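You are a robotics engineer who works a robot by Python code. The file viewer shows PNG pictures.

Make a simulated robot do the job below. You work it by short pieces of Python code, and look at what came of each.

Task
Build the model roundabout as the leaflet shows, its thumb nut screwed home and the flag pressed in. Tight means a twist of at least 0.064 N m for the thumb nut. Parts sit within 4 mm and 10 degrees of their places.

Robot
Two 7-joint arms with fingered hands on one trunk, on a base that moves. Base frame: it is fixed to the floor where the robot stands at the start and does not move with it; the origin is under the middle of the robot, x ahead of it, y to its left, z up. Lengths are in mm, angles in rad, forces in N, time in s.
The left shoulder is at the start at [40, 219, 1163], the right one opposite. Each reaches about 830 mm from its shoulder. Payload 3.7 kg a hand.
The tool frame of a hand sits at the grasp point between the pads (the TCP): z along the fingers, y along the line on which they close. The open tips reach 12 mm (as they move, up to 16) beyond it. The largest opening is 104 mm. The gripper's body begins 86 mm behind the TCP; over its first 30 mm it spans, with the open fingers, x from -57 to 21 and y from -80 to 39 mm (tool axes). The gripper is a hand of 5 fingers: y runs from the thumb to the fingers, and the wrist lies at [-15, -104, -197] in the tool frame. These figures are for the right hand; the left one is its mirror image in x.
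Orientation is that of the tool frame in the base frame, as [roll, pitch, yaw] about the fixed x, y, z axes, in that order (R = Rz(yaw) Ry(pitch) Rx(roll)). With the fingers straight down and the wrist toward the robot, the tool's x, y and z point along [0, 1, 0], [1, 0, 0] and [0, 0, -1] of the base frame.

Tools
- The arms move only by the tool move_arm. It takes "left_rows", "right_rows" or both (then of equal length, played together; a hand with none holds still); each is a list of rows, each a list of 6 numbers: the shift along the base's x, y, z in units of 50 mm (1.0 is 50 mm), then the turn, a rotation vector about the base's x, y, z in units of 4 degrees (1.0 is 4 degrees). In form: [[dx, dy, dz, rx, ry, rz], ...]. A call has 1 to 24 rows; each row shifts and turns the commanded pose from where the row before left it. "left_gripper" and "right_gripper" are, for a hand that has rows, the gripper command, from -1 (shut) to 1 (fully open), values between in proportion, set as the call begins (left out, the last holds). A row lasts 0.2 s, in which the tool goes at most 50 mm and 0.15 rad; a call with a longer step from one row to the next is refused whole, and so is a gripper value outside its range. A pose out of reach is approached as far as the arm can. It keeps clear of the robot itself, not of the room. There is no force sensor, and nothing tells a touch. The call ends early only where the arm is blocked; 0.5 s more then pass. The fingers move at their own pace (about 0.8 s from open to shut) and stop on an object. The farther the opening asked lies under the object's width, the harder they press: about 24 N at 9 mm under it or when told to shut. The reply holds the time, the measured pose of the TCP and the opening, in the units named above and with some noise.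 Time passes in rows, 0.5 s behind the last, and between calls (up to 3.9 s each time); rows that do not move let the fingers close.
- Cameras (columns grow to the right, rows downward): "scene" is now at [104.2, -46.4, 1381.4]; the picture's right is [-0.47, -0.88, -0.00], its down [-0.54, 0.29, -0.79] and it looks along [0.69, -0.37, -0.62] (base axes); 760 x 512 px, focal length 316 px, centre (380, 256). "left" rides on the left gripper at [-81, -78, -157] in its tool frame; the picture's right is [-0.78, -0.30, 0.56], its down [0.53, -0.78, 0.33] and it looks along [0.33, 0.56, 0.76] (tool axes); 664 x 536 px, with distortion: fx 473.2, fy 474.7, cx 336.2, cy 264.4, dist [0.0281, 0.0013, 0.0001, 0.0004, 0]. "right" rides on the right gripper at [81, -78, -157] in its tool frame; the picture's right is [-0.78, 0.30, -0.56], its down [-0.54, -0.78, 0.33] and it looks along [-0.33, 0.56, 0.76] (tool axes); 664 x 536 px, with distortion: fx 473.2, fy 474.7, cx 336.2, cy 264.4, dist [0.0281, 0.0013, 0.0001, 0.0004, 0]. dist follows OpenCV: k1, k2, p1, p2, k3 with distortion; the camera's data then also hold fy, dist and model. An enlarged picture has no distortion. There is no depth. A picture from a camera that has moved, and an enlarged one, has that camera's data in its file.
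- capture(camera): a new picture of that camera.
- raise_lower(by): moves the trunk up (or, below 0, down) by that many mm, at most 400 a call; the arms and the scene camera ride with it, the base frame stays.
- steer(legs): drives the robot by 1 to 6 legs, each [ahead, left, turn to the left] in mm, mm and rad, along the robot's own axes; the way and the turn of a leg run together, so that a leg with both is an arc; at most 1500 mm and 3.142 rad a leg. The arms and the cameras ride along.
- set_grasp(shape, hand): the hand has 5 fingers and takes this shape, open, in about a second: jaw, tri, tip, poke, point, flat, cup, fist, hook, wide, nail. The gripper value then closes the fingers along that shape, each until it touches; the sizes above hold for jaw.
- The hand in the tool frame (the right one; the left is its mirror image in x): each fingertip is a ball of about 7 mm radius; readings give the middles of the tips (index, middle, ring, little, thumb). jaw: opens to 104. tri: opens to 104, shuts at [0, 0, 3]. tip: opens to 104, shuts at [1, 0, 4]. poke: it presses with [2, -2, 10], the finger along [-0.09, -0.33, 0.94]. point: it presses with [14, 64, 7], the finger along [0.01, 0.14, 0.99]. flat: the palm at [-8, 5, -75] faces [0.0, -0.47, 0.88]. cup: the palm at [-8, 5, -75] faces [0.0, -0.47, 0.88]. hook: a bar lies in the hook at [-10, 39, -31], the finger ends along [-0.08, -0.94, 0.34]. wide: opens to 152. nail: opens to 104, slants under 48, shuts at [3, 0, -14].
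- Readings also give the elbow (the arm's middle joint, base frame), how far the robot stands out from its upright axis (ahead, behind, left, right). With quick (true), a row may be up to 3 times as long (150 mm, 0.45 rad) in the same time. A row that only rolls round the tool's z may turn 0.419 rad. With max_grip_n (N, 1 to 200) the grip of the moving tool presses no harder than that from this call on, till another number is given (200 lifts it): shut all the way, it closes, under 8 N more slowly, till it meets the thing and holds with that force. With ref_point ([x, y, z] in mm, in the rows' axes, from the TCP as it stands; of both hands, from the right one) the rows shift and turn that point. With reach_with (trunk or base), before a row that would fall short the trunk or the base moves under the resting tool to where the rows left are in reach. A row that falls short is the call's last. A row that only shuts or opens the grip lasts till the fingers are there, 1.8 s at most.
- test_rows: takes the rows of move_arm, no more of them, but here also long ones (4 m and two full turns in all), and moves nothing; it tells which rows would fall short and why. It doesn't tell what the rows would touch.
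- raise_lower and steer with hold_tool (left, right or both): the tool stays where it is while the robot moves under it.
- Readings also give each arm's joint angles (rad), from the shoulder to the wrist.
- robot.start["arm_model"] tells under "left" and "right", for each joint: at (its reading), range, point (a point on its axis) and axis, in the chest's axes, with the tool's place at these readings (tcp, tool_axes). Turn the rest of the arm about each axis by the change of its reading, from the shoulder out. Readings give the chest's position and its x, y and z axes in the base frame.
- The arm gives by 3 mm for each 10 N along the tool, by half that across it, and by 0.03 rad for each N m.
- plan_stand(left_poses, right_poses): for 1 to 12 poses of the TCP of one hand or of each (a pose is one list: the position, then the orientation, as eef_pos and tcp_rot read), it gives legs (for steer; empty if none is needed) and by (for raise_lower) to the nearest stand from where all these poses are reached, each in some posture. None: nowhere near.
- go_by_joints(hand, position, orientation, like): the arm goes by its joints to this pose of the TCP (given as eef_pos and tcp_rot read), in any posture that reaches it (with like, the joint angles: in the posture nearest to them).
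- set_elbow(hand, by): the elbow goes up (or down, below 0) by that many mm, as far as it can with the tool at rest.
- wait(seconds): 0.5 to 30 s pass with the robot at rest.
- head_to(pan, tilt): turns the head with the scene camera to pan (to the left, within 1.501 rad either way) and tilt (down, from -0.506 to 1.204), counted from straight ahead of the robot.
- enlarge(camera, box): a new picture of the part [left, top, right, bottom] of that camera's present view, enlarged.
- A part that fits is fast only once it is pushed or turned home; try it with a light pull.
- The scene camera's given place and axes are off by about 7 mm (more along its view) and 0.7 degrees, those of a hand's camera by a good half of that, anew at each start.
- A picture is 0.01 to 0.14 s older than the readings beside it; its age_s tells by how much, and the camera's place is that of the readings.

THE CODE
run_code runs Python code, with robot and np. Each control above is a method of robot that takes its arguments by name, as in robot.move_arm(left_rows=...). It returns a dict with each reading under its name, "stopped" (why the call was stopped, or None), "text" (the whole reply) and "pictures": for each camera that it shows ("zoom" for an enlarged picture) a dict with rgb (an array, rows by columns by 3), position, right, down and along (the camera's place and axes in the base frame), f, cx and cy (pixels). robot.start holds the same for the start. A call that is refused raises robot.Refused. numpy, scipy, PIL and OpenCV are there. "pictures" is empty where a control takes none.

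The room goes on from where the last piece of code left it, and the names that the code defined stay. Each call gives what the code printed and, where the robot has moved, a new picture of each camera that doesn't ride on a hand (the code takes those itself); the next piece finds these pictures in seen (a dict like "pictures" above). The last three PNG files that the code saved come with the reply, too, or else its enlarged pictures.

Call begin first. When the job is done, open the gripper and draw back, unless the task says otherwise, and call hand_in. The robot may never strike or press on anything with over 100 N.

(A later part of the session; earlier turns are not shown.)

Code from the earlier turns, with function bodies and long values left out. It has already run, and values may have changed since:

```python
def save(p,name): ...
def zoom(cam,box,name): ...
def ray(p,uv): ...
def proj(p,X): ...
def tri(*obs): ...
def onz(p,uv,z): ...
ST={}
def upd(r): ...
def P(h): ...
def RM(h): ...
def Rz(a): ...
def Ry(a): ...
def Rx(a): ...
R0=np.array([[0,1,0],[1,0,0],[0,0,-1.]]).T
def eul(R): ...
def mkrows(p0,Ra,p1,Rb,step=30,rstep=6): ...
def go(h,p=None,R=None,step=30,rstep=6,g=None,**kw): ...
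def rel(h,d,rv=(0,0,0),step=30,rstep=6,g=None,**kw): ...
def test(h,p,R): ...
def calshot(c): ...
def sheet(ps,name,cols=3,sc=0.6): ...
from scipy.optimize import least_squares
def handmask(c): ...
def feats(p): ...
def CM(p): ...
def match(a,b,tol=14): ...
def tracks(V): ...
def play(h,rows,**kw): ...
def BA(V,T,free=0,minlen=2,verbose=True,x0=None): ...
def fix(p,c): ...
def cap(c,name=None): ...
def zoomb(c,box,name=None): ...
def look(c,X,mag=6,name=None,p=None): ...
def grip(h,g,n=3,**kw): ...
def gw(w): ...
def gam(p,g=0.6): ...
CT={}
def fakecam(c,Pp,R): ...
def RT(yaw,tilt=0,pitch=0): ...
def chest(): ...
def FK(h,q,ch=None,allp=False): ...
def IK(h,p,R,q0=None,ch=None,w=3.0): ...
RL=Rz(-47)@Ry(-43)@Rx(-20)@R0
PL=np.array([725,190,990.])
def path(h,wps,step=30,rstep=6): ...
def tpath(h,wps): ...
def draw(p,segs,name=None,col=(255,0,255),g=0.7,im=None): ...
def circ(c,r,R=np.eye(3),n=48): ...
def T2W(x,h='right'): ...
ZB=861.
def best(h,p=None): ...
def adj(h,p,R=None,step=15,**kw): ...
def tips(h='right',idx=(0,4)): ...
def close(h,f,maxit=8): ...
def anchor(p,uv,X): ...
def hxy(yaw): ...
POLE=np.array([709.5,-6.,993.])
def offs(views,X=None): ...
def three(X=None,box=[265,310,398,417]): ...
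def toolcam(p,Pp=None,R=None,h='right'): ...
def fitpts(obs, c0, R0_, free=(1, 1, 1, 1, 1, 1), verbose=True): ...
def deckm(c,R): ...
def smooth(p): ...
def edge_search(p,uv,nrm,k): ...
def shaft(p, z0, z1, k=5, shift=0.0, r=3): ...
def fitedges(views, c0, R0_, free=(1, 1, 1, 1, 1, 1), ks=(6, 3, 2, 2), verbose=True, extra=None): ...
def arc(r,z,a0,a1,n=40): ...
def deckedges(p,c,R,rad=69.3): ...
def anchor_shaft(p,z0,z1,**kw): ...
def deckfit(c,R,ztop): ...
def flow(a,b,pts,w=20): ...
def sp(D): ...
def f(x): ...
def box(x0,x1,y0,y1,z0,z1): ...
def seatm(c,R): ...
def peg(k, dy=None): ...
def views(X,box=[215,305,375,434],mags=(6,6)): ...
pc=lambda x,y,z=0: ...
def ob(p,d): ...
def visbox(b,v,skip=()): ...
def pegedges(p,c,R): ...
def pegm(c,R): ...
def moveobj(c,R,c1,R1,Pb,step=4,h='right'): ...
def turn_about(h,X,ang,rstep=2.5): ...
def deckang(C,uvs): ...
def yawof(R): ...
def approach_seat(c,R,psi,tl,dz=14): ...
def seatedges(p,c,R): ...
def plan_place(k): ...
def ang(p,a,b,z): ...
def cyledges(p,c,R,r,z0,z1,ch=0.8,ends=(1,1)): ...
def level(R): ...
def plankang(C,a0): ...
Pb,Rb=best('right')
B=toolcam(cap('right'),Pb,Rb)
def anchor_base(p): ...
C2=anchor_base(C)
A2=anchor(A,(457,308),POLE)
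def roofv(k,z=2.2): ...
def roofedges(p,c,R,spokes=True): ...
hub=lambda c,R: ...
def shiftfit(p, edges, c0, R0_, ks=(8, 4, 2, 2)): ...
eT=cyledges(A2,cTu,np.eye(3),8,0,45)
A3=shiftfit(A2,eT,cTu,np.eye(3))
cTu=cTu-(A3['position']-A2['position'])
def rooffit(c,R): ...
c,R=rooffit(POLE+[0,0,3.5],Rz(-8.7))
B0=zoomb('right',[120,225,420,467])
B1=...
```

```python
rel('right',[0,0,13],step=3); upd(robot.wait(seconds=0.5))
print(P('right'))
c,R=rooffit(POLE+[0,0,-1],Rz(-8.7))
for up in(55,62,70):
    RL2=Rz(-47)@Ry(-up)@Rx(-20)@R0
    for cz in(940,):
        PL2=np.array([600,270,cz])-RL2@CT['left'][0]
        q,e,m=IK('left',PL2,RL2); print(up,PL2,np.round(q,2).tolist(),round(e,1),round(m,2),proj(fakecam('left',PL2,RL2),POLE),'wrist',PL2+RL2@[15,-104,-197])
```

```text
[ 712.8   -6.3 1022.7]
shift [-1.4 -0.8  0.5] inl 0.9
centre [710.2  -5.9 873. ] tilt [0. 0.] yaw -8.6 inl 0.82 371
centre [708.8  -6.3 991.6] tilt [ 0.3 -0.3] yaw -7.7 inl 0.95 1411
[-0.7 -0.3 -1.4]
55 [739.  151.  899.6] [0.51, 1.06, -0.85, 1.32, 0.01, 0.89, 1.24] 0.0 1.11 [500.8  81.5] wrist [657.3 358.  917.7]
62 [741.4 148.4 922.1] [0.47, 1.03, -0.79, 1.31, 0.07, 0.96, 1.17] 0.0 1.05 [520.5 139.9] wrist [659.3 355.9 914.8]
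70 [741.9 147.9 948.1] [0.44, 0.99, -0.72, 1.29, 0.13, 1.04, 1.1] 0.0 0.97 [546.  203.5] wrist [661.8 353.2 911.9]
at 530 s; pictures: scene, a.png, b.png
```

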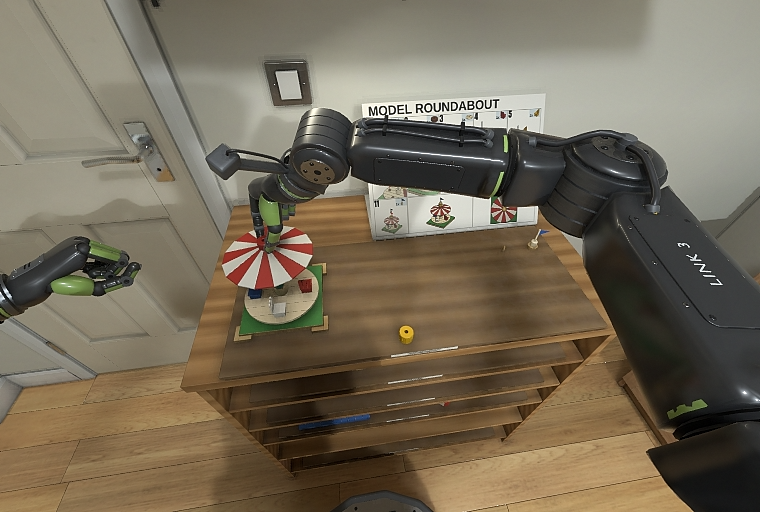

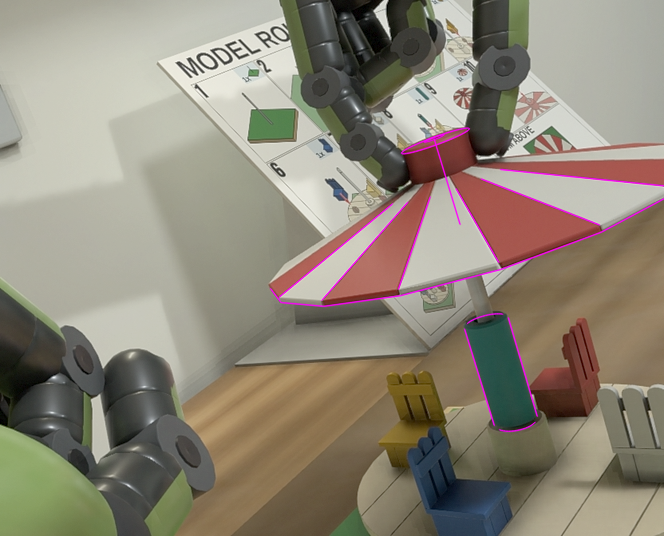

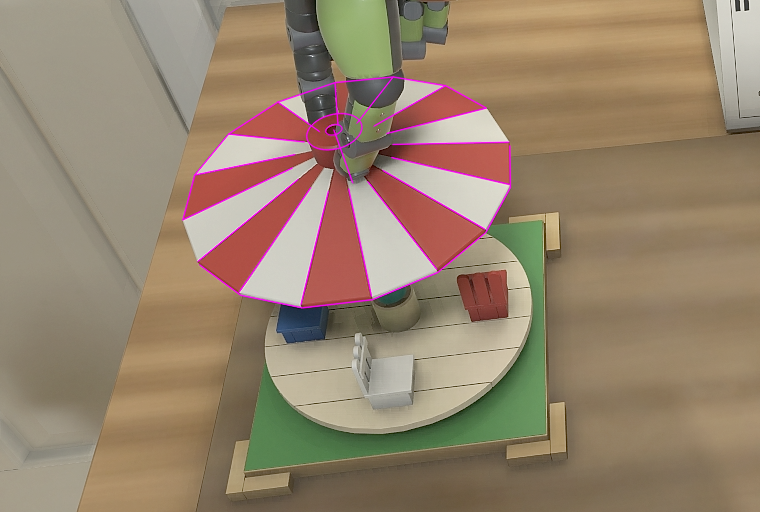

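```python
RL2=Rz(-47)@Ry(-64)@Rx(-20)@R0; PL2=np.array([600,280,945])-RL2@CT['left'][0]; print(PL2)
rel('right',[0,0,3],step=3)
go('left',PL2,RL2,step=15,rstep=4); upd(robot.wait(seconds=1))
A=look('left',POLE+[0,0,3],6,'a.png'); cap('left','b.png'); draw(A,[POLE],'a.png',g=0.55);
```

```text
[741.7 158.  933.6]
at 533 s; pictures: scene, b.png, a.png
```

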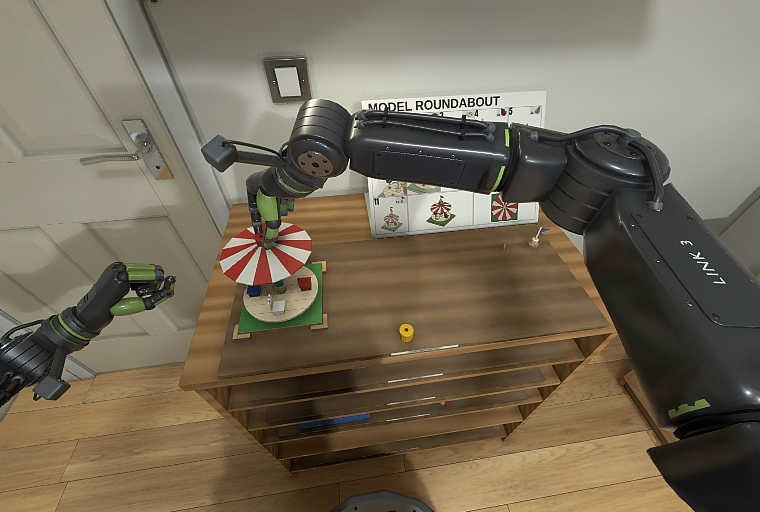

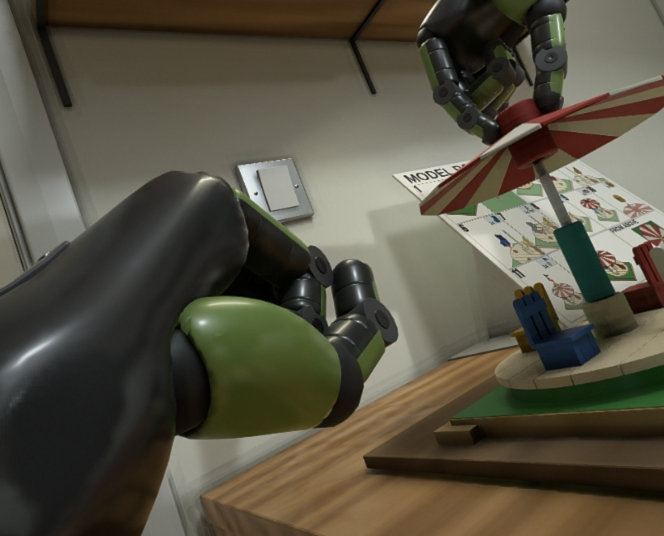

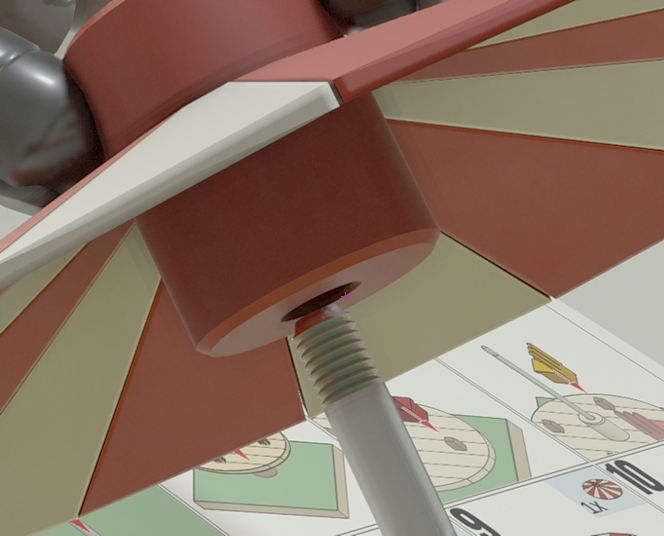

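```python
rel('right',[0.7,0.35,0],step=1)
rel('right',[0,0,-7],step=1.5); upd(robot.wait(seconds=0.5))
A=look('left',POLE+[0,0,-3],6); draw(A,[],'a.png',g=0.55); print(best('right')[0])
C2=anchor_base(look('scene',POLE+[0,0,-55],3.6))
c,R=fitedges([(C2,roofedges(C2,c,R))],POLE+[0,0,-5.4],R,free=(1,1,0,0,0,1),ks=(5,3,2,2)); print(c-POLE)
```

```text
[ 713.7   -6.3 1020. ]
centre [710.2  -5.9 873. ] tilt [0. 0.] yaw -8.6 inl 0.83 366
centre [709.3  -6.3 987.6] tilt [ 0.3 -0.3] yaw -7.6 inl 0.93 1001
[-0.2 -0.3 -5.4]
at 535 s; pictures: scene, a.png
```

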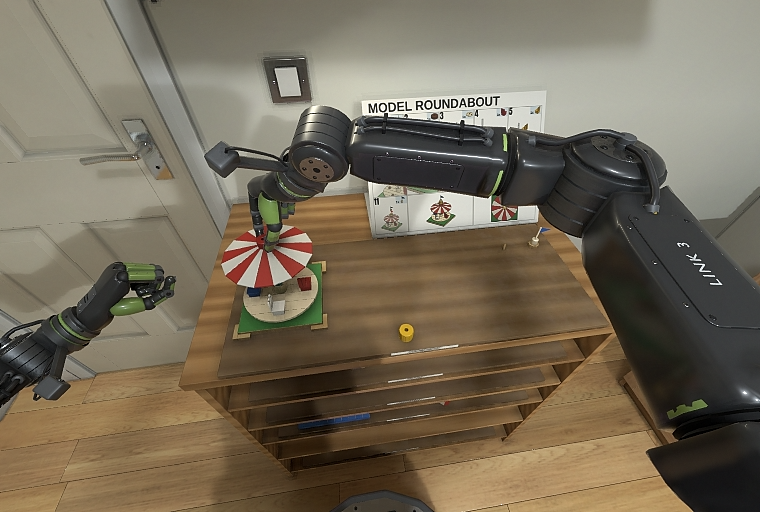

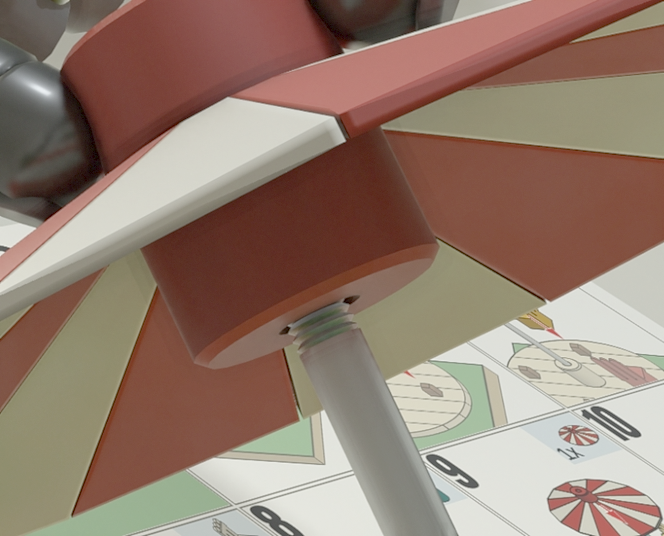

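```python
hx,hy=hxy(20)
rel('right',hx*0.6,step=1)
rel('right',[0,0,-4.5],step=1); upd(robot.wait(seconds=0.5))
A=look('left',POLE+[0,0,-3],6); draw(A,[],'a.png',g=0.55); print(best('right')[0])
```

```text
[ 713.8   -5.6 1015.8]
at 538 s; pictures: scene, a.png
```

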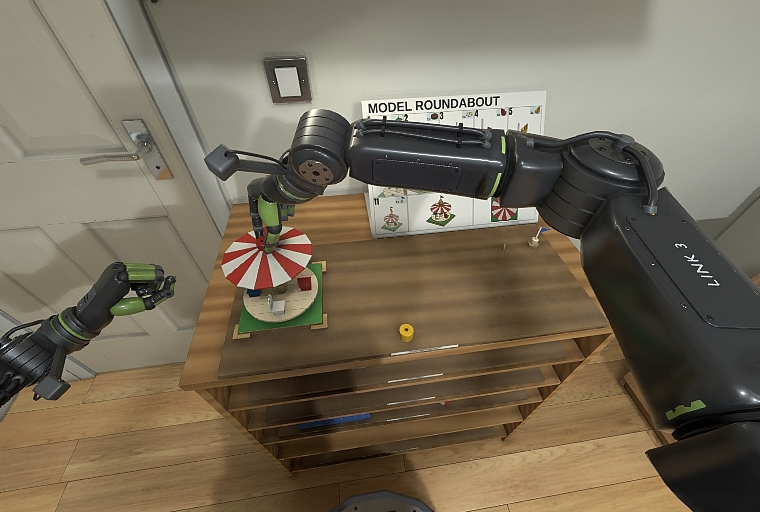

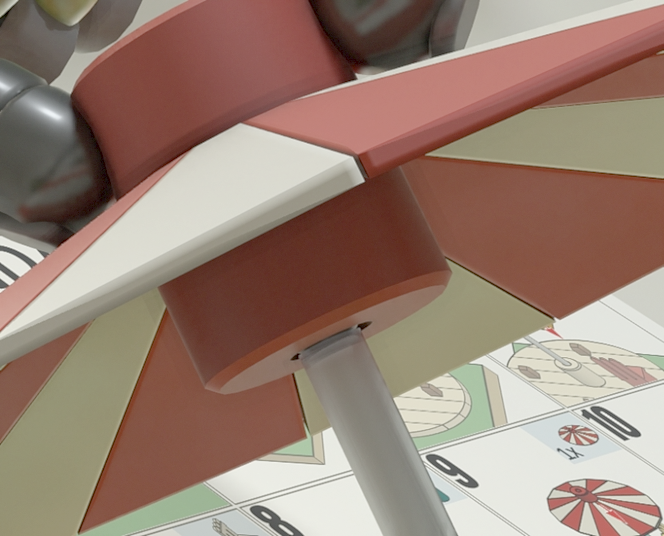

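```python
rel('right',[0,0,4],step=1.5)
rows=turn_about('left',POLE,45,rstep=4)
print(robot.test_rows(left_rows=rows)['text'][:300])
t=robot.test_rows(left_rows=rows)['text']
if t.startswith('every'):
    play('left',rows); upd(robot.wait(seconds=1))
    A=look('left',POLE+[0,0,-3],6); draw(A,[],'a.png',g=0.55); print(A['position'],ST['left_joint angles'])
```

```text
every row is in reach
left fingertips at the last pose, as now bent (base frame): [[565.0, 150.0, 955.0], [569.0, 164.0, 950.0], [570.0, 180.0, 948.0], [569.0, 194.0, 947.0], [602.0, 123.0, 961.0]]
[429.7 121.8 944. ] [-0.62, 0.602, 0.005, 2.283, 1.215, 0.29, -0.602]
at 543 s; pictures: scene, a.png
```

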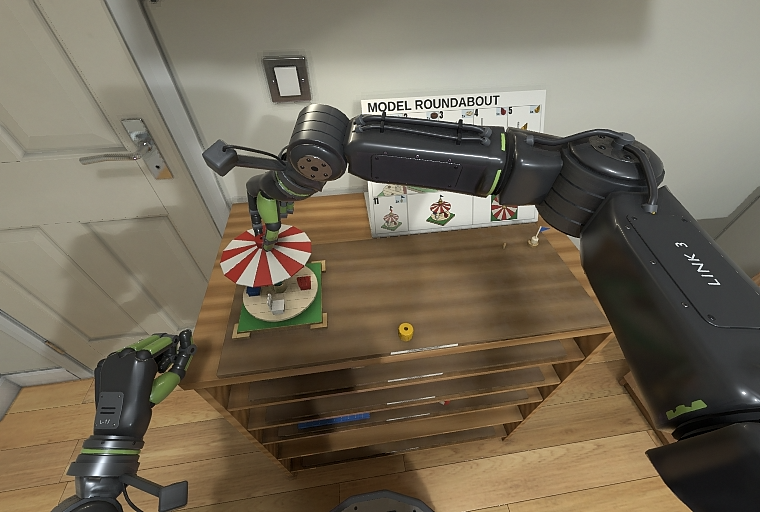

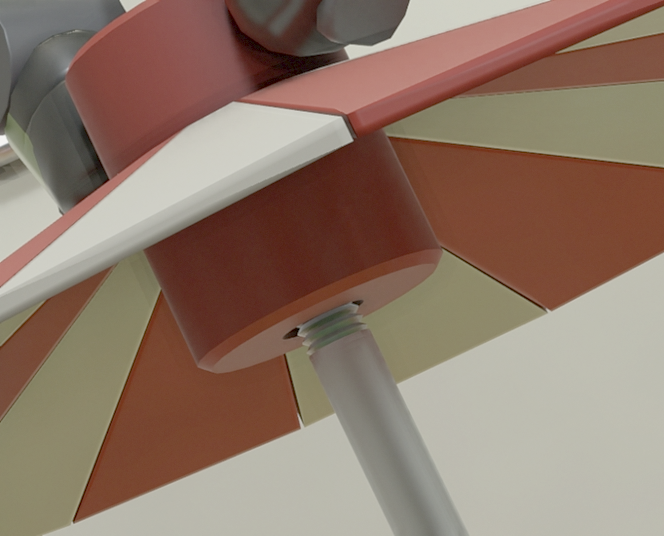

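```python
rel('right',[0.44,-0.86,0],step=1); upd(robot.wait(seconds=0.5))
A=look('left',POLE+[0,0,-3],6)
rel('right',[0,0,-4.5],step=1); upd(robot.wait(seconds=0.5))
A1=look('left',POLE+[0,0,-3],6); print(best('right')[0])
sheet([gam(A,0.55),gam(A1,0.55)],'a.png',2,1)
```

```text
[ 714.1   -6.1 1013.9]
at 545 s; pictures: scene, a.png
```

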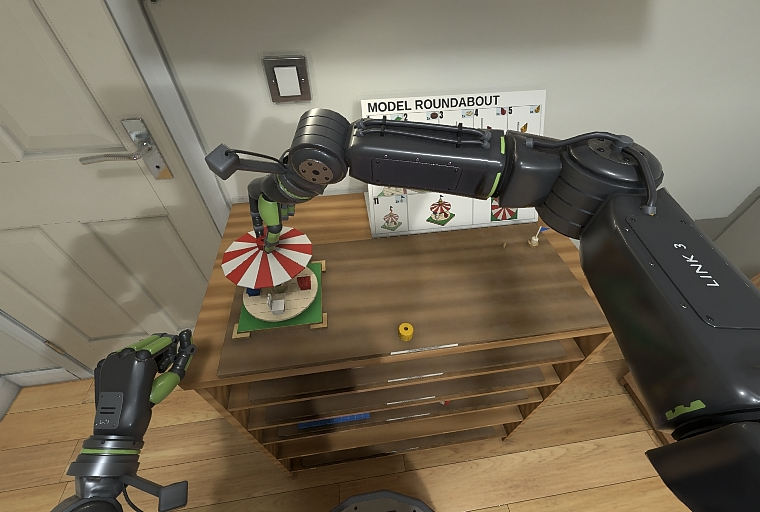

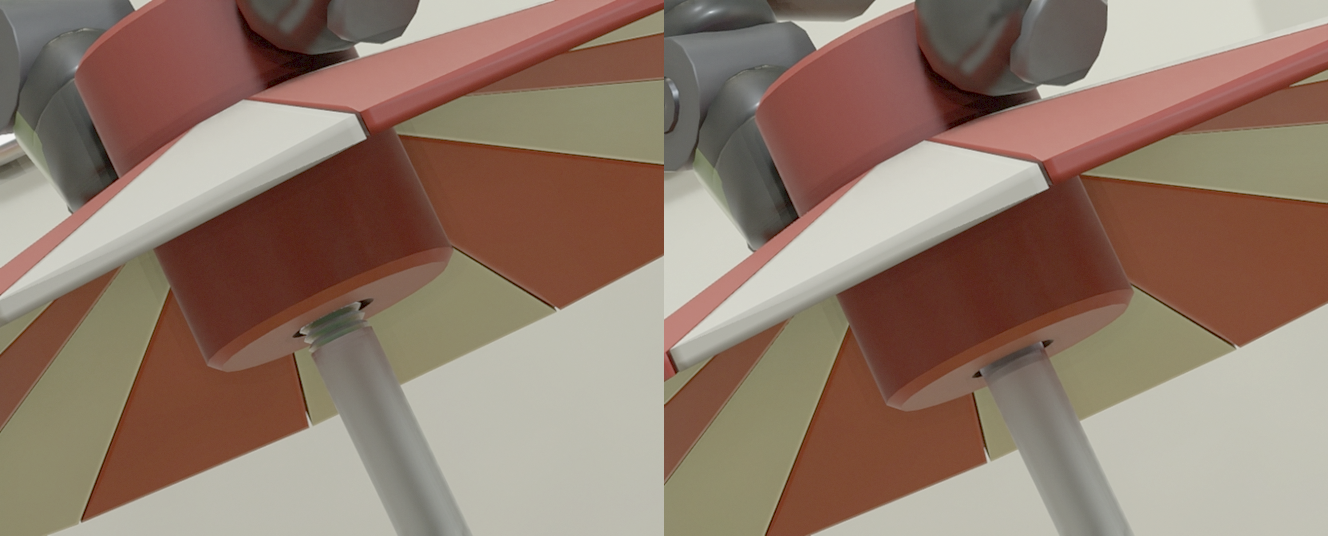

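```python
z=best('right')[0][2]
for dz in(4,7,8,8):
    rel('right',[0,0,-dz],step=2); upd(robot.wait(seconds=0.5))
    z2=best('right')[0][2]; print(dz,round(z-z2,1),ST['right_fingertips'][4])
    if z-z2<dz-2.5: print('lagging'); break
    z=z2
A=look('left',POLE+[0,0,-25],4); draw(A,[],'a.png',g=0.6); zoomb('right',[240,270,430,423],'b.png');
```

```text
4 3.5 [-0.1, -18.7, 2.6]
7 6.6 [-0.1, -18.7, 2.6]
8 8.7 [1.2, -19.1, 2.7]
8 7.8 [1.2, -19.1, 2.7]
at 551 s; pictures: scene, a.png, b.png
```

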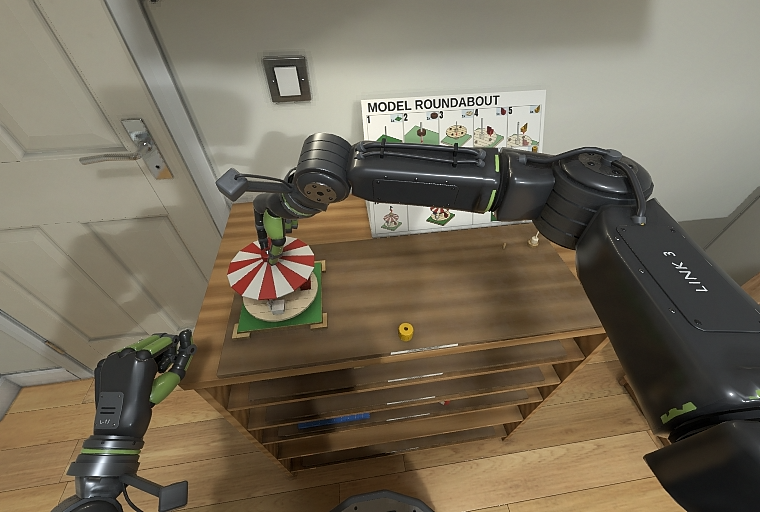

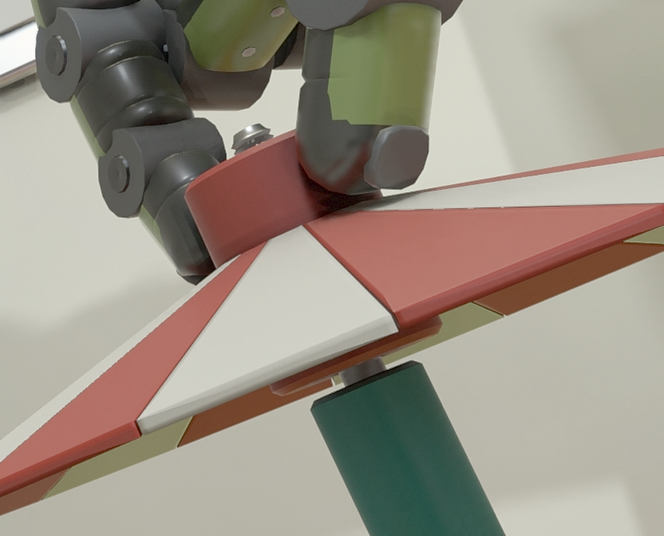

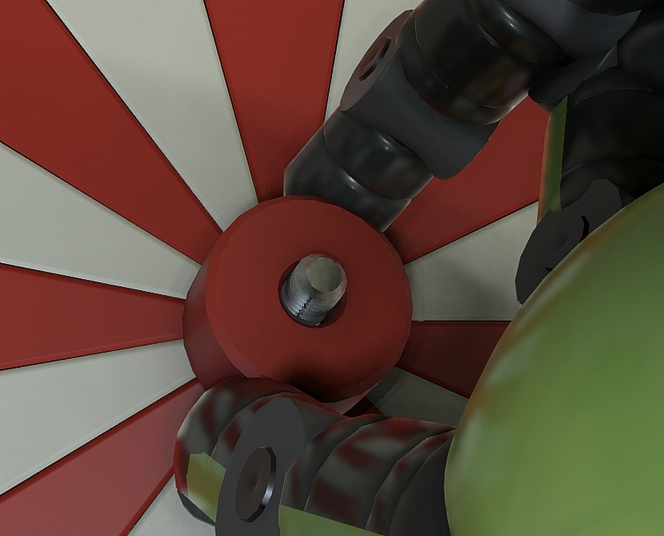

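```python
rel('right',[0,0,-4],step=1.5); upd(robot.wait(seconds=0.5))
grip('right',gw(40),max_grip_n=200)
rel('right',[0,0,30],step=6)
go('right',[590,-190,1020],RT(20,15))
go('right',[560,-215,945],RT(20,15)); upd(robot.wait(seconds=0.5))
A=look('left',POLE+[0,0,-20],4.5); draw(A,[],'a.png',g=0.6)
Pb,Rb=best('right'); N1=toolcam(look('right',[562,-205,875],5),Pb,Rb); draw(N1,[],'b.png'); N1s=look('scene',[562,-205,875],6,'c.png')
```

```text
at 560 s; pictures: scene, a.png, b.png, c.png
```

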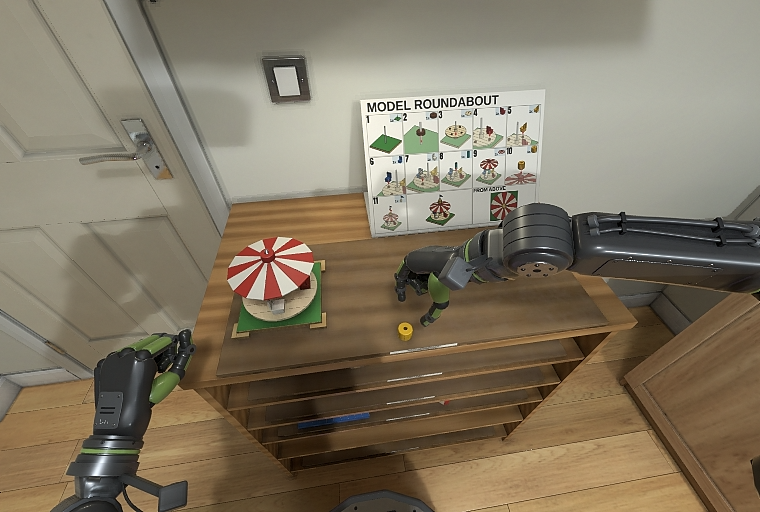

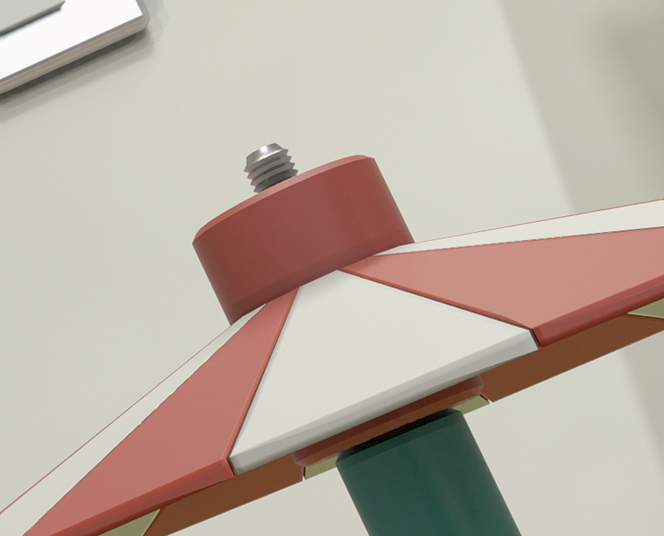

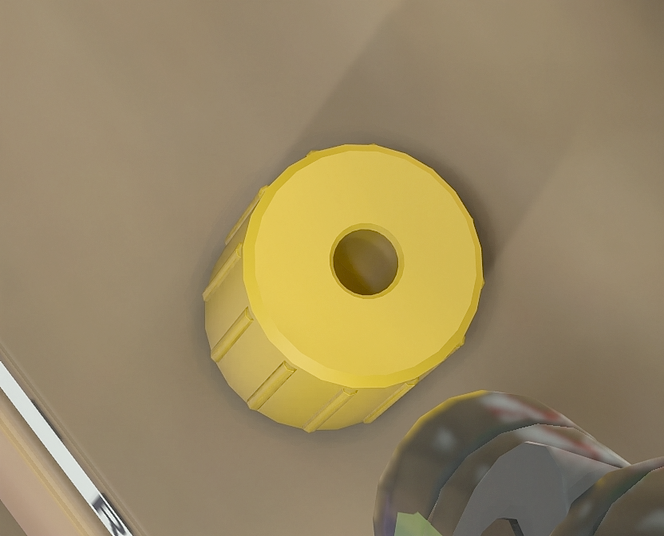

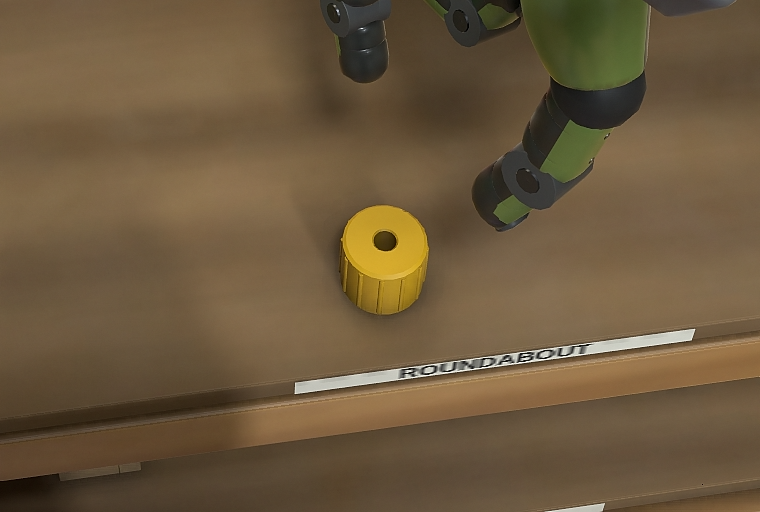

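```python
NT,res=tri((N1,(367,261)),(N1s,(385,240))); print(NT,res)
for p in(N1,N1s):
    for hN in(22,24,26):
        c_,R_=fitedges([(p,cyledges(p,NT-[0,0,hN],np.eye(3),12,0,hN))],np.r_[NT[:2],ZB],np.eye(3),free=(1,1,0,0,0,0),ks=(10,5,3,2))
print('dia',np.linalg.norm(onz(N1,(243,266),NT[2]-1)-onz(N1,(483,266),NT[2]-1)),'hole',np.linalg.norm(onz(N1,(334,262),NT[2])-onz(N1,(398,262),NT[2])))
q0=[1.5,0.3,-1.5,1.6,1.2,-1.2,1.0]
for psi in(-70,-50,-30,0,30,60,80,100,120):
    q,e,m=IK('right',POLE+[0,0,14],RT(psi,0),q0=[1.5,0.3,-1.5,1.5,1.3,-1.3,1.4-np.radians(psi)]); print(psi,np.round(q,2).tolist(),round(e,1),round(m,2))
```

```text
[ 562.5 -207.1  882.4] [0.2, 0.2]
centre [ 562.6 -207.7  861. ] tilt [0. 0.] yaw 0.0 inl 0.74 53
centre [ 561.7 -207.6  861. ] tilt [0. 0.] yaw 0.0 inl 0.6 60
centre [ 561.3 -207.5  861. ] tilt [0. 0.] yaw 0.0 inl 0.66 59
centre [ 561.9 -207.7  861. ] tilt [0. 0.] yaw 0.0 inl 0.74 66
centre [ 561.4 -207.3  861. ] tilt [0. 0.] yaw 0.0 inl 0.69 68
centre [ 560.4 -206.9  861. ] tilt [0. 0.] yaw 0.0 inl 0.62 72
dia 24.90932113549987 hole 6.623313176270484
-70 [1.7, -0.4, -1.61, 0.81, 1.2, -1.98, 2.18] 5.8 0.0
-50 [1.83, -0.31, -1.79, 1.05, 1.36, -1.74, 2.03] 0.1 0.1
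-30 [1.83, -0.17, -1.75, 1.28, 1.26, -1.59, 1.83] 0.0 0.23
0 [1.73, 0.02, -1.62, 1.48, 1.1, -1.39, 1.39] 0.0 0.42
30 [1.61, 0.14, -1.48, 1.5, 1.17, -1.18, 0.77] 0.0 0.54
60 [1.5, 0.15, -1.33, 1.35, 1.45, -1.14, -0.0] 0.0 0.55
80 [1.46, 0.08, -1.23, 1.16, 1.65, -1.26, -0.51] 0.0 0.48
100 [1.5, -0.03, -1.22, 0.88, 1.83, -1.43, -0.99] 0.0 0.37
120 [1.6, -0.24, -1.38, 0.43, 2.07, -1.65, -1.5] 0.2 0.16
at 560 s; pictures: none, as the robot has not moved
```

```python
play('left',turn_about('left',POLE,-45,rstep=4))
go('left',PL+[0,15,-15],RL,step=15,rstep=4)
rel('right',[0,0,30])
upd(robot.set_grasp(shape='tri',hand='right')); grip('right',gw(40))
NT=np.array([562.4,-207.5,883.]); TIP3=np.array([0,0.5,3.7])
Rg=RT(40,0); tgt=NT-[0,0,8]-Rg@TIP3
go('right',tgt+[0,0,50],Rg); adj('right',tgt+[0,0,22],Rg,step=8); upd(robot.wait(seconds=0.5))
Pb,Rb=best('right'); a=toolcam(zoomb('right',[220,280,420,441]),Pb,Rb)
draw(a,[circ(NT,3.3),circ(NT-[0,0,1],12.4),circ(NT-[0,0,22],12.4)],'a.png'); print(ST['right_fingertips'])
```

```text
[[8.1, 27.6, 3.4], [-8.6, 27.0, 4.1], [-25.1, -6.5, -54.8], [-36.8, -8.2, -62.7], [0.2, -28.1, 2.8]]
at 572 s; pictures: scene, a.png
```

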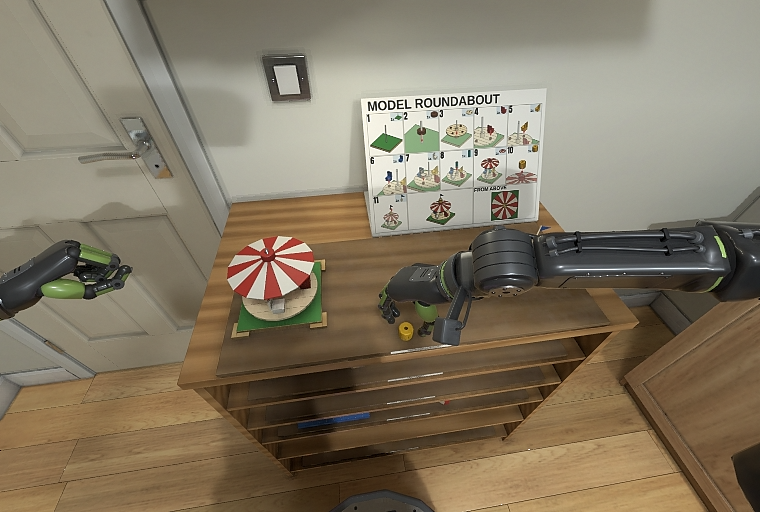

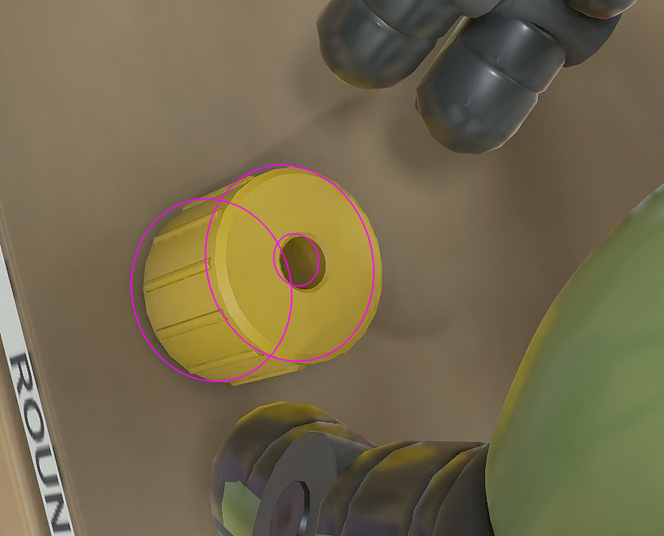

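```python
NT=onz(a,(303,263),883); d=NT-[0,0,8]-(Pb+Rb@TIP3); print(d)
rel('right',[d[0],d[1],-3],step=3); rel('right',[0,0,d[2]+3],step=5); upd(robot.wait(seconds=0.5))
grip('right',gw(31))
b0=zoomb('right',[255,285,415,414]); s0=look('scene',NT,6)
close('right',8)
b=zoomb('right',[255,285,415,414])
rel('right',[0,0,6],step=2); upd(robot.wait(seconds=1))
b2=zoomb('right',[255,285,415,414]); s1=look('scene',NT,6); print(ST['right_fingertips'])
sheet([gam(b0),gam(b),gam(b2)],'a.png',3,0.75); sheet([s0,s1],'b.png',2,0.8)
```

```text
[  0.5  -0.4 -22.7]
grip 18.4 tips [8.4, 15.1, 4.0] [-8.1, 14.5, 3.5] [-0.1, -17.6, 3.5]
[[8.4, 15.1, 4.0], [-8.6, 14.9, 3.8], [-25.1, -4.4, -64.7], [-37.5, -5.0, -71.3], [-0.1, -17.6, 3.5]]
at 580 s; pictures: scene, a.png, b.png
```

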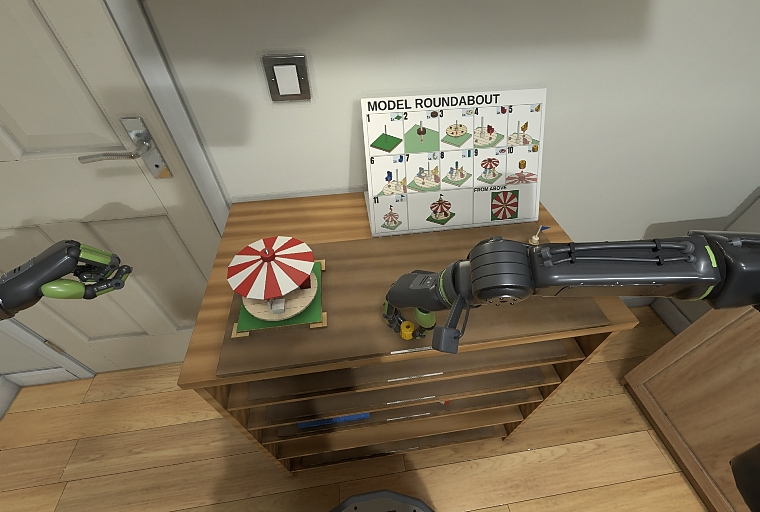

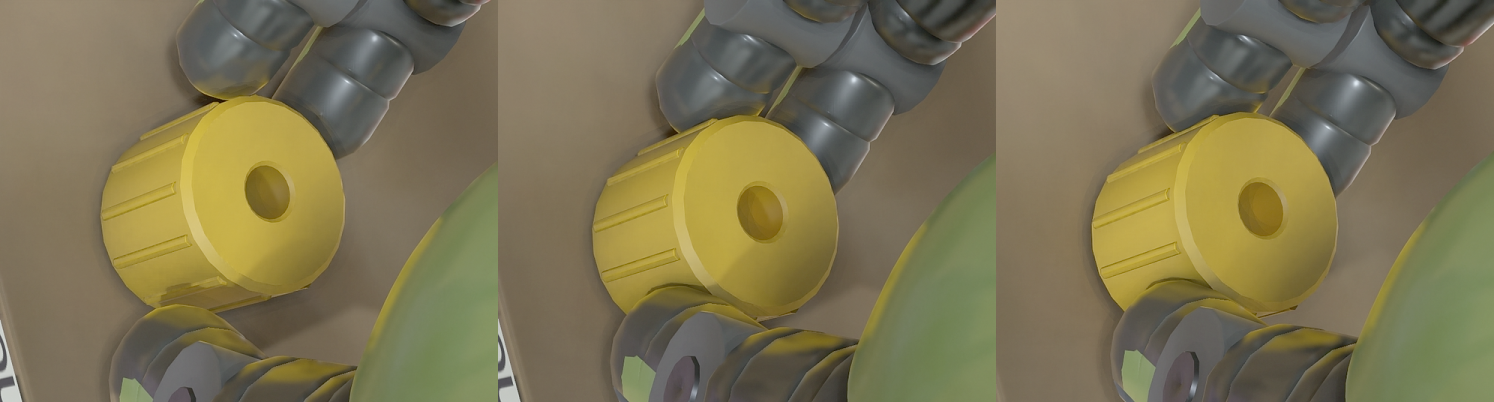

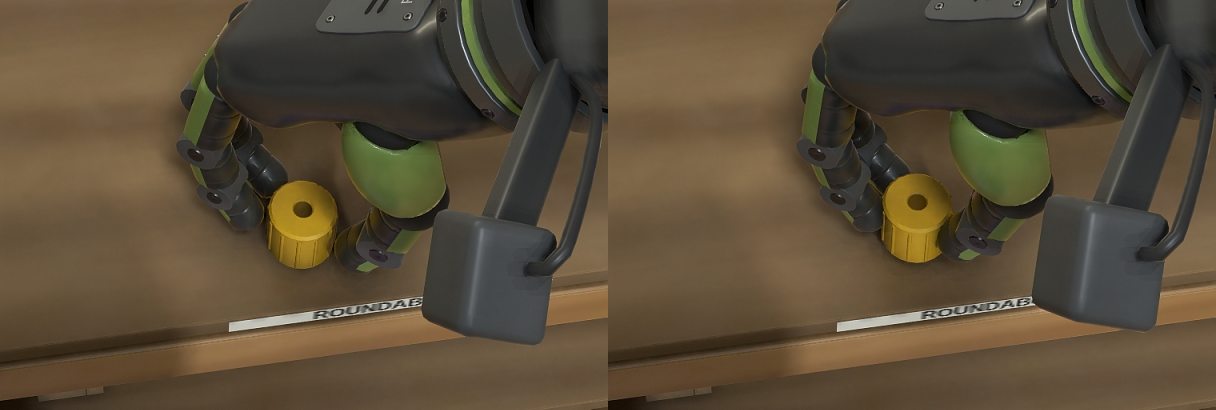

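```python
rel('right',[0,0,160],step=15)
Rg=RT(80,0); OB=np.array([0,-0.8,3.7+14])
go('right',POLE+[0,0,22]-Rg@OB,Rg,step=15,rstep=3)
adj('right',POLE+[0,0,10]-Rg@OB,Rg,step=4); upd(robot.wait(seconds=1))
A,B,C,Pb,Rb=views(POLE+[0,0,10],box=[215,300,395,445],mags=(5,6))
draw(A,[],'a.png');draw(C,[],'b.png');draw(B,[],'c.png'); print(ST['right_joint angles'])
```

```text
[1.606, 0.11, -1.422, 1.168, 1.852, -1.147, -0.522]
at 588 s; pictures: scene, a.png, b.png, c.png
```

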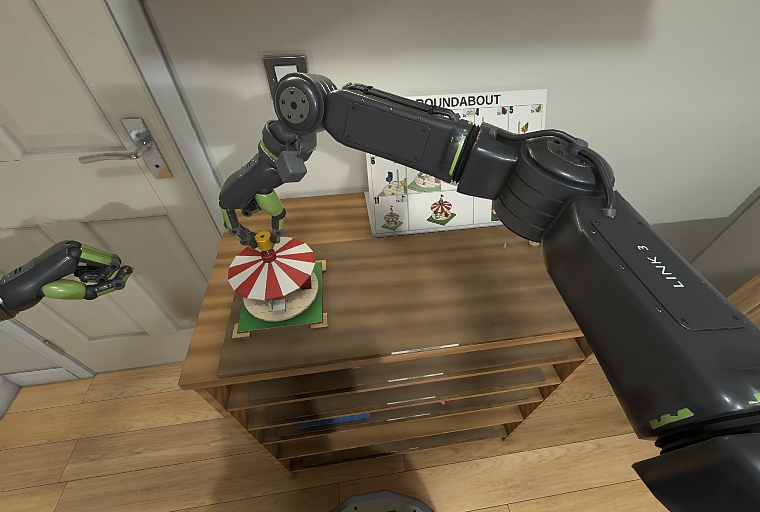

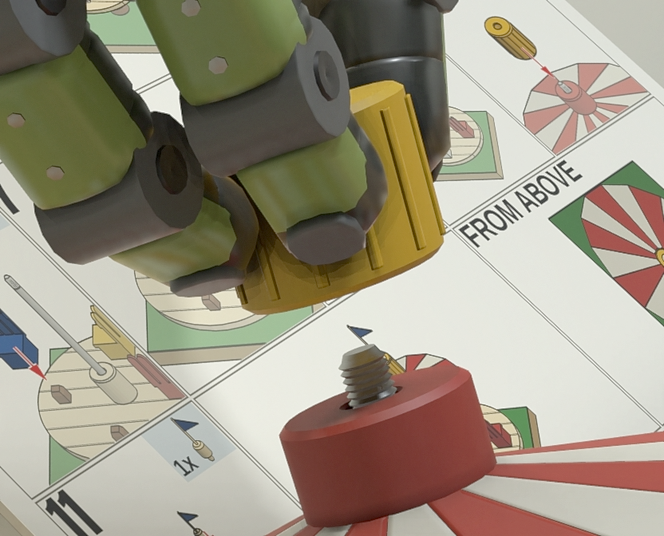

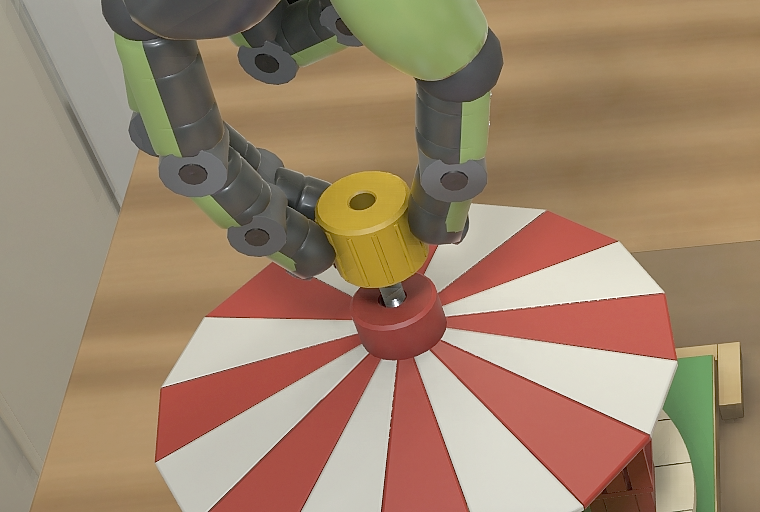

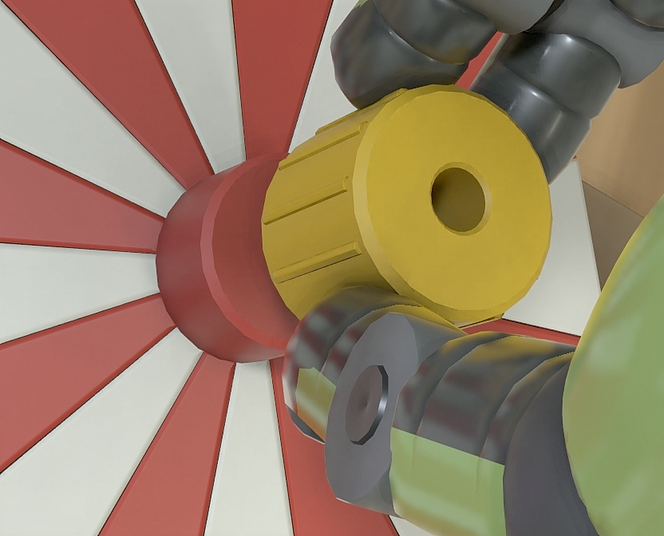

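```python
A2=anchor(A,(360,351),POLE); C2=anchor_base(look('scene',POLE+[0,0,-55],3.6))
cRf,RRf=fitedges([(C2,roofedges(C2,POLE-[0,0,40],Rz(-8)))],POLE-[0,0,40],Rz(-8),free=(1,1,0,1,1,1),ks=(6,3,2,2))
C2=shiftfit(C,roofedges(C,cRf,RRf),cRf,RRf,ks=(6,3,2))
print('pole top in scene',proj(C2,POLE))
def hubedges(p): return cyledges(p,np.r_[POLE[:2],974.],np.eye(3),12,0,12.8,ends=(0,1))+[arc(11.2,12.8,0,360,40)]
cH,_=fitedges([(A2,hubedges(A2)),(C2,hubedges(C2))],np.r_[POLE[:2],974.],np.eye(3),free=(1,1,1,0,0,0),ks=(6,3,2)); print('hub',cH-POLE)
B2=shiftfit(B,[e for e in roofedges(B,cRf,RRf)]+[e+(cH-cRf)@RRf for e in[]],cRf,RRf,ks=(20,10,4,2))
def nutedges(p,c,R):
    v=R.T@(p['position']-c); o=cyledges(p,c,R,12.4,0,22)
    if v[2]>100: o+=[arc(11.6,22,0,360,40),arc(3.4,22,0,360,20)]
    return o
c=POLE+[0,0,9.5]; R=np.eye(3)
c,R=fitedges([(p,nutedges(p,c,R)) for p in(A2,C2,B2)],c,R,free=(1,1,1,1,1,0),ks=(12,8,4,2,2)); print(c-POLE)
for p,n in((A2,'a.png'),(C2,'b.png'),(B2,'c.png')): draw(p,[c+e@R.T for e in nutedges(p,c,R)]+[cH+e for e in hubedges(p)]+[POLE],n)
```

```text
centre [710.1  -5.9 873. ] tilt [0. 0.] yaw -8.6 inl 0.82 373
centre [709.6  -5.2 953. ] tilt [ 0. -0.] yaw -1.2 inl 0.95 1020
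shift [-0.2 -0.1 -0.2] inl 0.88
pole top in scene [389.8 282.1]
centre [709.6  -5.2 973.9] tilt [0. 0.] yaw 0.0 inl 0.7 125
hub [  0.1   0.8 -19.1]
shift [-0.3  0.5  0. ] inl 0.59
centre [ 709.8   -8.  1002.3] tilt [-1.9  2.5] yaw 0.0 inl 0.6 204
[ 0.3 -2.   9.3]
at 588 s; pictures: a.png, b.png, c.png
```

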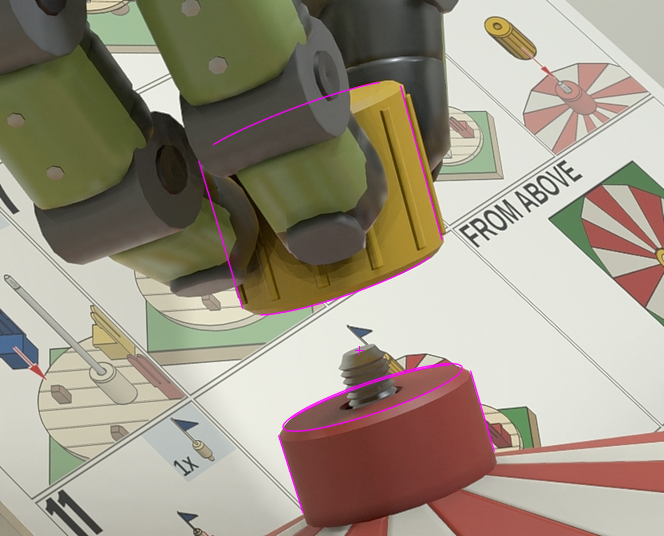

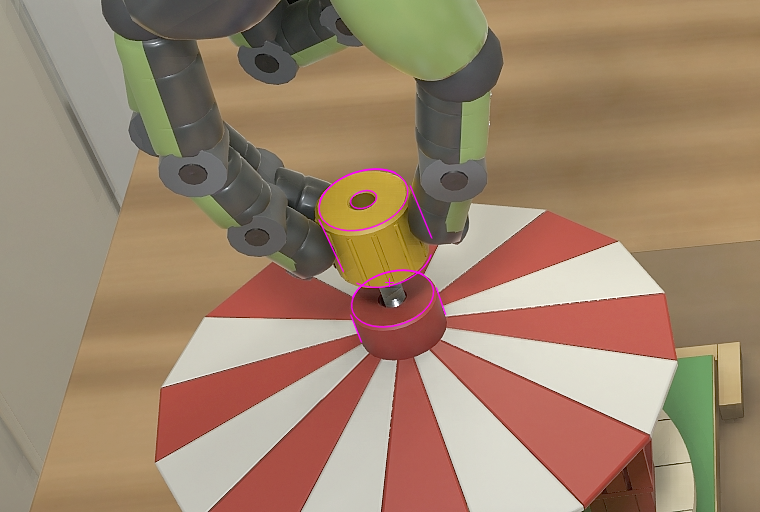

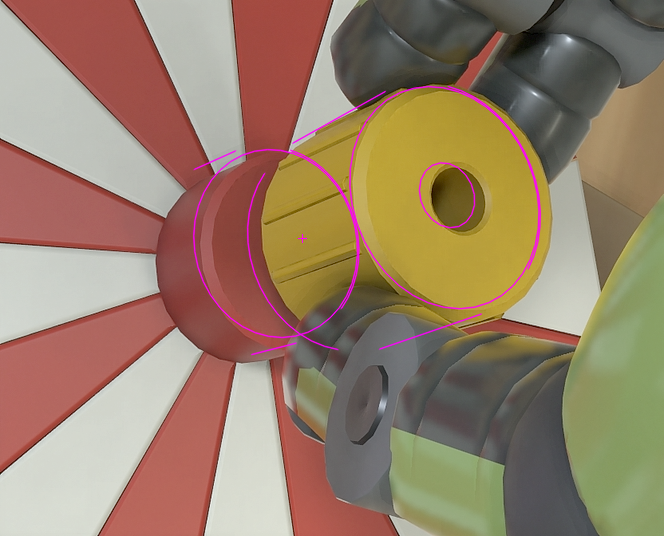

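```python
C2=anchor(C2,(394,299),POLE-[0,0,6.5])
cH,_=fitedges([(A2,hubedges(A2)),(C2,hubedges(C2))],np.r_[POLE[:2],974.],np.eye(3),free=(1,1,1,0,0,0),ks=(6,3,2)); print('hub',cH-POLE)
def hubB(p): 
    v=p['position']-cH; az=np.degrees(np.arctan2(v[1],v[0])); return [arc(11.2,12.8,az-70,az+70,20),arc(12,12,az-70,az+70,20),arc(12,-0.8,az-60,az+60,20)]
B2=shiftfit(anchor(B,(212,250),cH+np.r_[11.2*(lambda v:v/np.linalg.norm(v))((B['position']-cH)[:2]),12.8]),hubB(B)[:2],cH,np.eye(3),ks=(6,3,2))
c,R=fitedges([(p,nutedges(p,c,R)) for p in(A2,C2)],c,R,free=(1,1,1,1,1,0),ks=(6,4,2,2)); print(c-POLE)
cb,Rb_=fitedges([(B2,nutedges(B2,c,R))],c,R,free=(1,1,0,1,1,0),ks=(14,8,4,2,2)); print(cb-POLE)
for p,n in((C2,'b.png'),(B2,'c.png')): draw(p,[c+e@R.T for e in nutedges(p,c,R)]+[cH+e for e in hubedges(p)]+[POLE],n)
```

```text
centre [709.8  -5.7 973.8] tilt [0. 0.] yaw 0.0 inl 0.72 125
hub [  0.3   0.3 -19.2]
shift [ 0.2 -0.2  0. ] inl 0.53
centre [ 709.6   -7.5 1002.1] tilt [-1.5  0.9] yaw -0.0 inl 0.8 159
[ 0.1 -1.5  9.1]
centre [ 709.5   -6.1 1002.1] tilt [-1.6 -8.1] yaw -0.2 inl 0.52 50
[-0.  -0.1  9.1]
at 588 s; pictures: b.png, c.png
```

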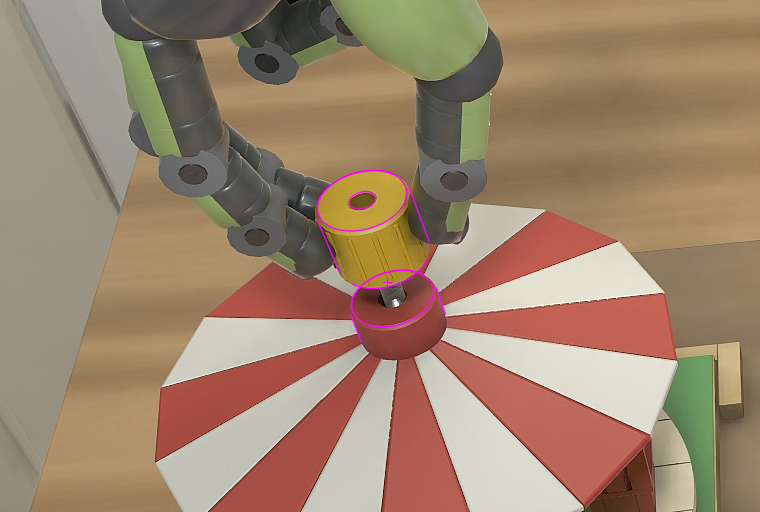

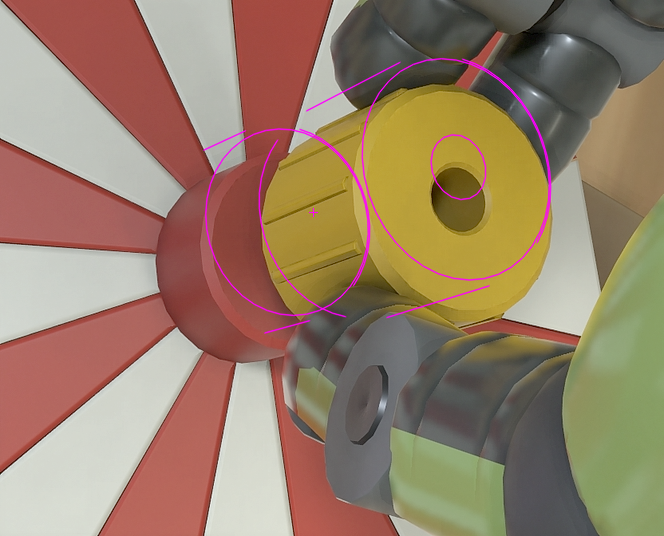

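```python
cb,Rb_=fitedges([(B,nutedges(B,c,R))],c+[1.5,-0.5,0],R,free=(1,1,0,1,1,0),ks=(14,8,4,2,2)); print(cb-POLE)
moveobj(c,R,POLE+[0,0,3.5],level(R),Pb,step=2); upd(robot.wait(seconds=1))
A,B,C,Pb,Rb=views(POLE+[0,0,8],box=[215,300,395,445],mags=(6,6))
draw(A,[],'a.png');draw(C,[],'b.png');
```

```text
centre [ 711.5   -6.9 1002.1] tilt [-1.7 -1.7] yaw -0.1 inl 0.61 101
[ 2.  -0.9  9.1]
at 590 s; pictures: scene, a.png, b.png
```

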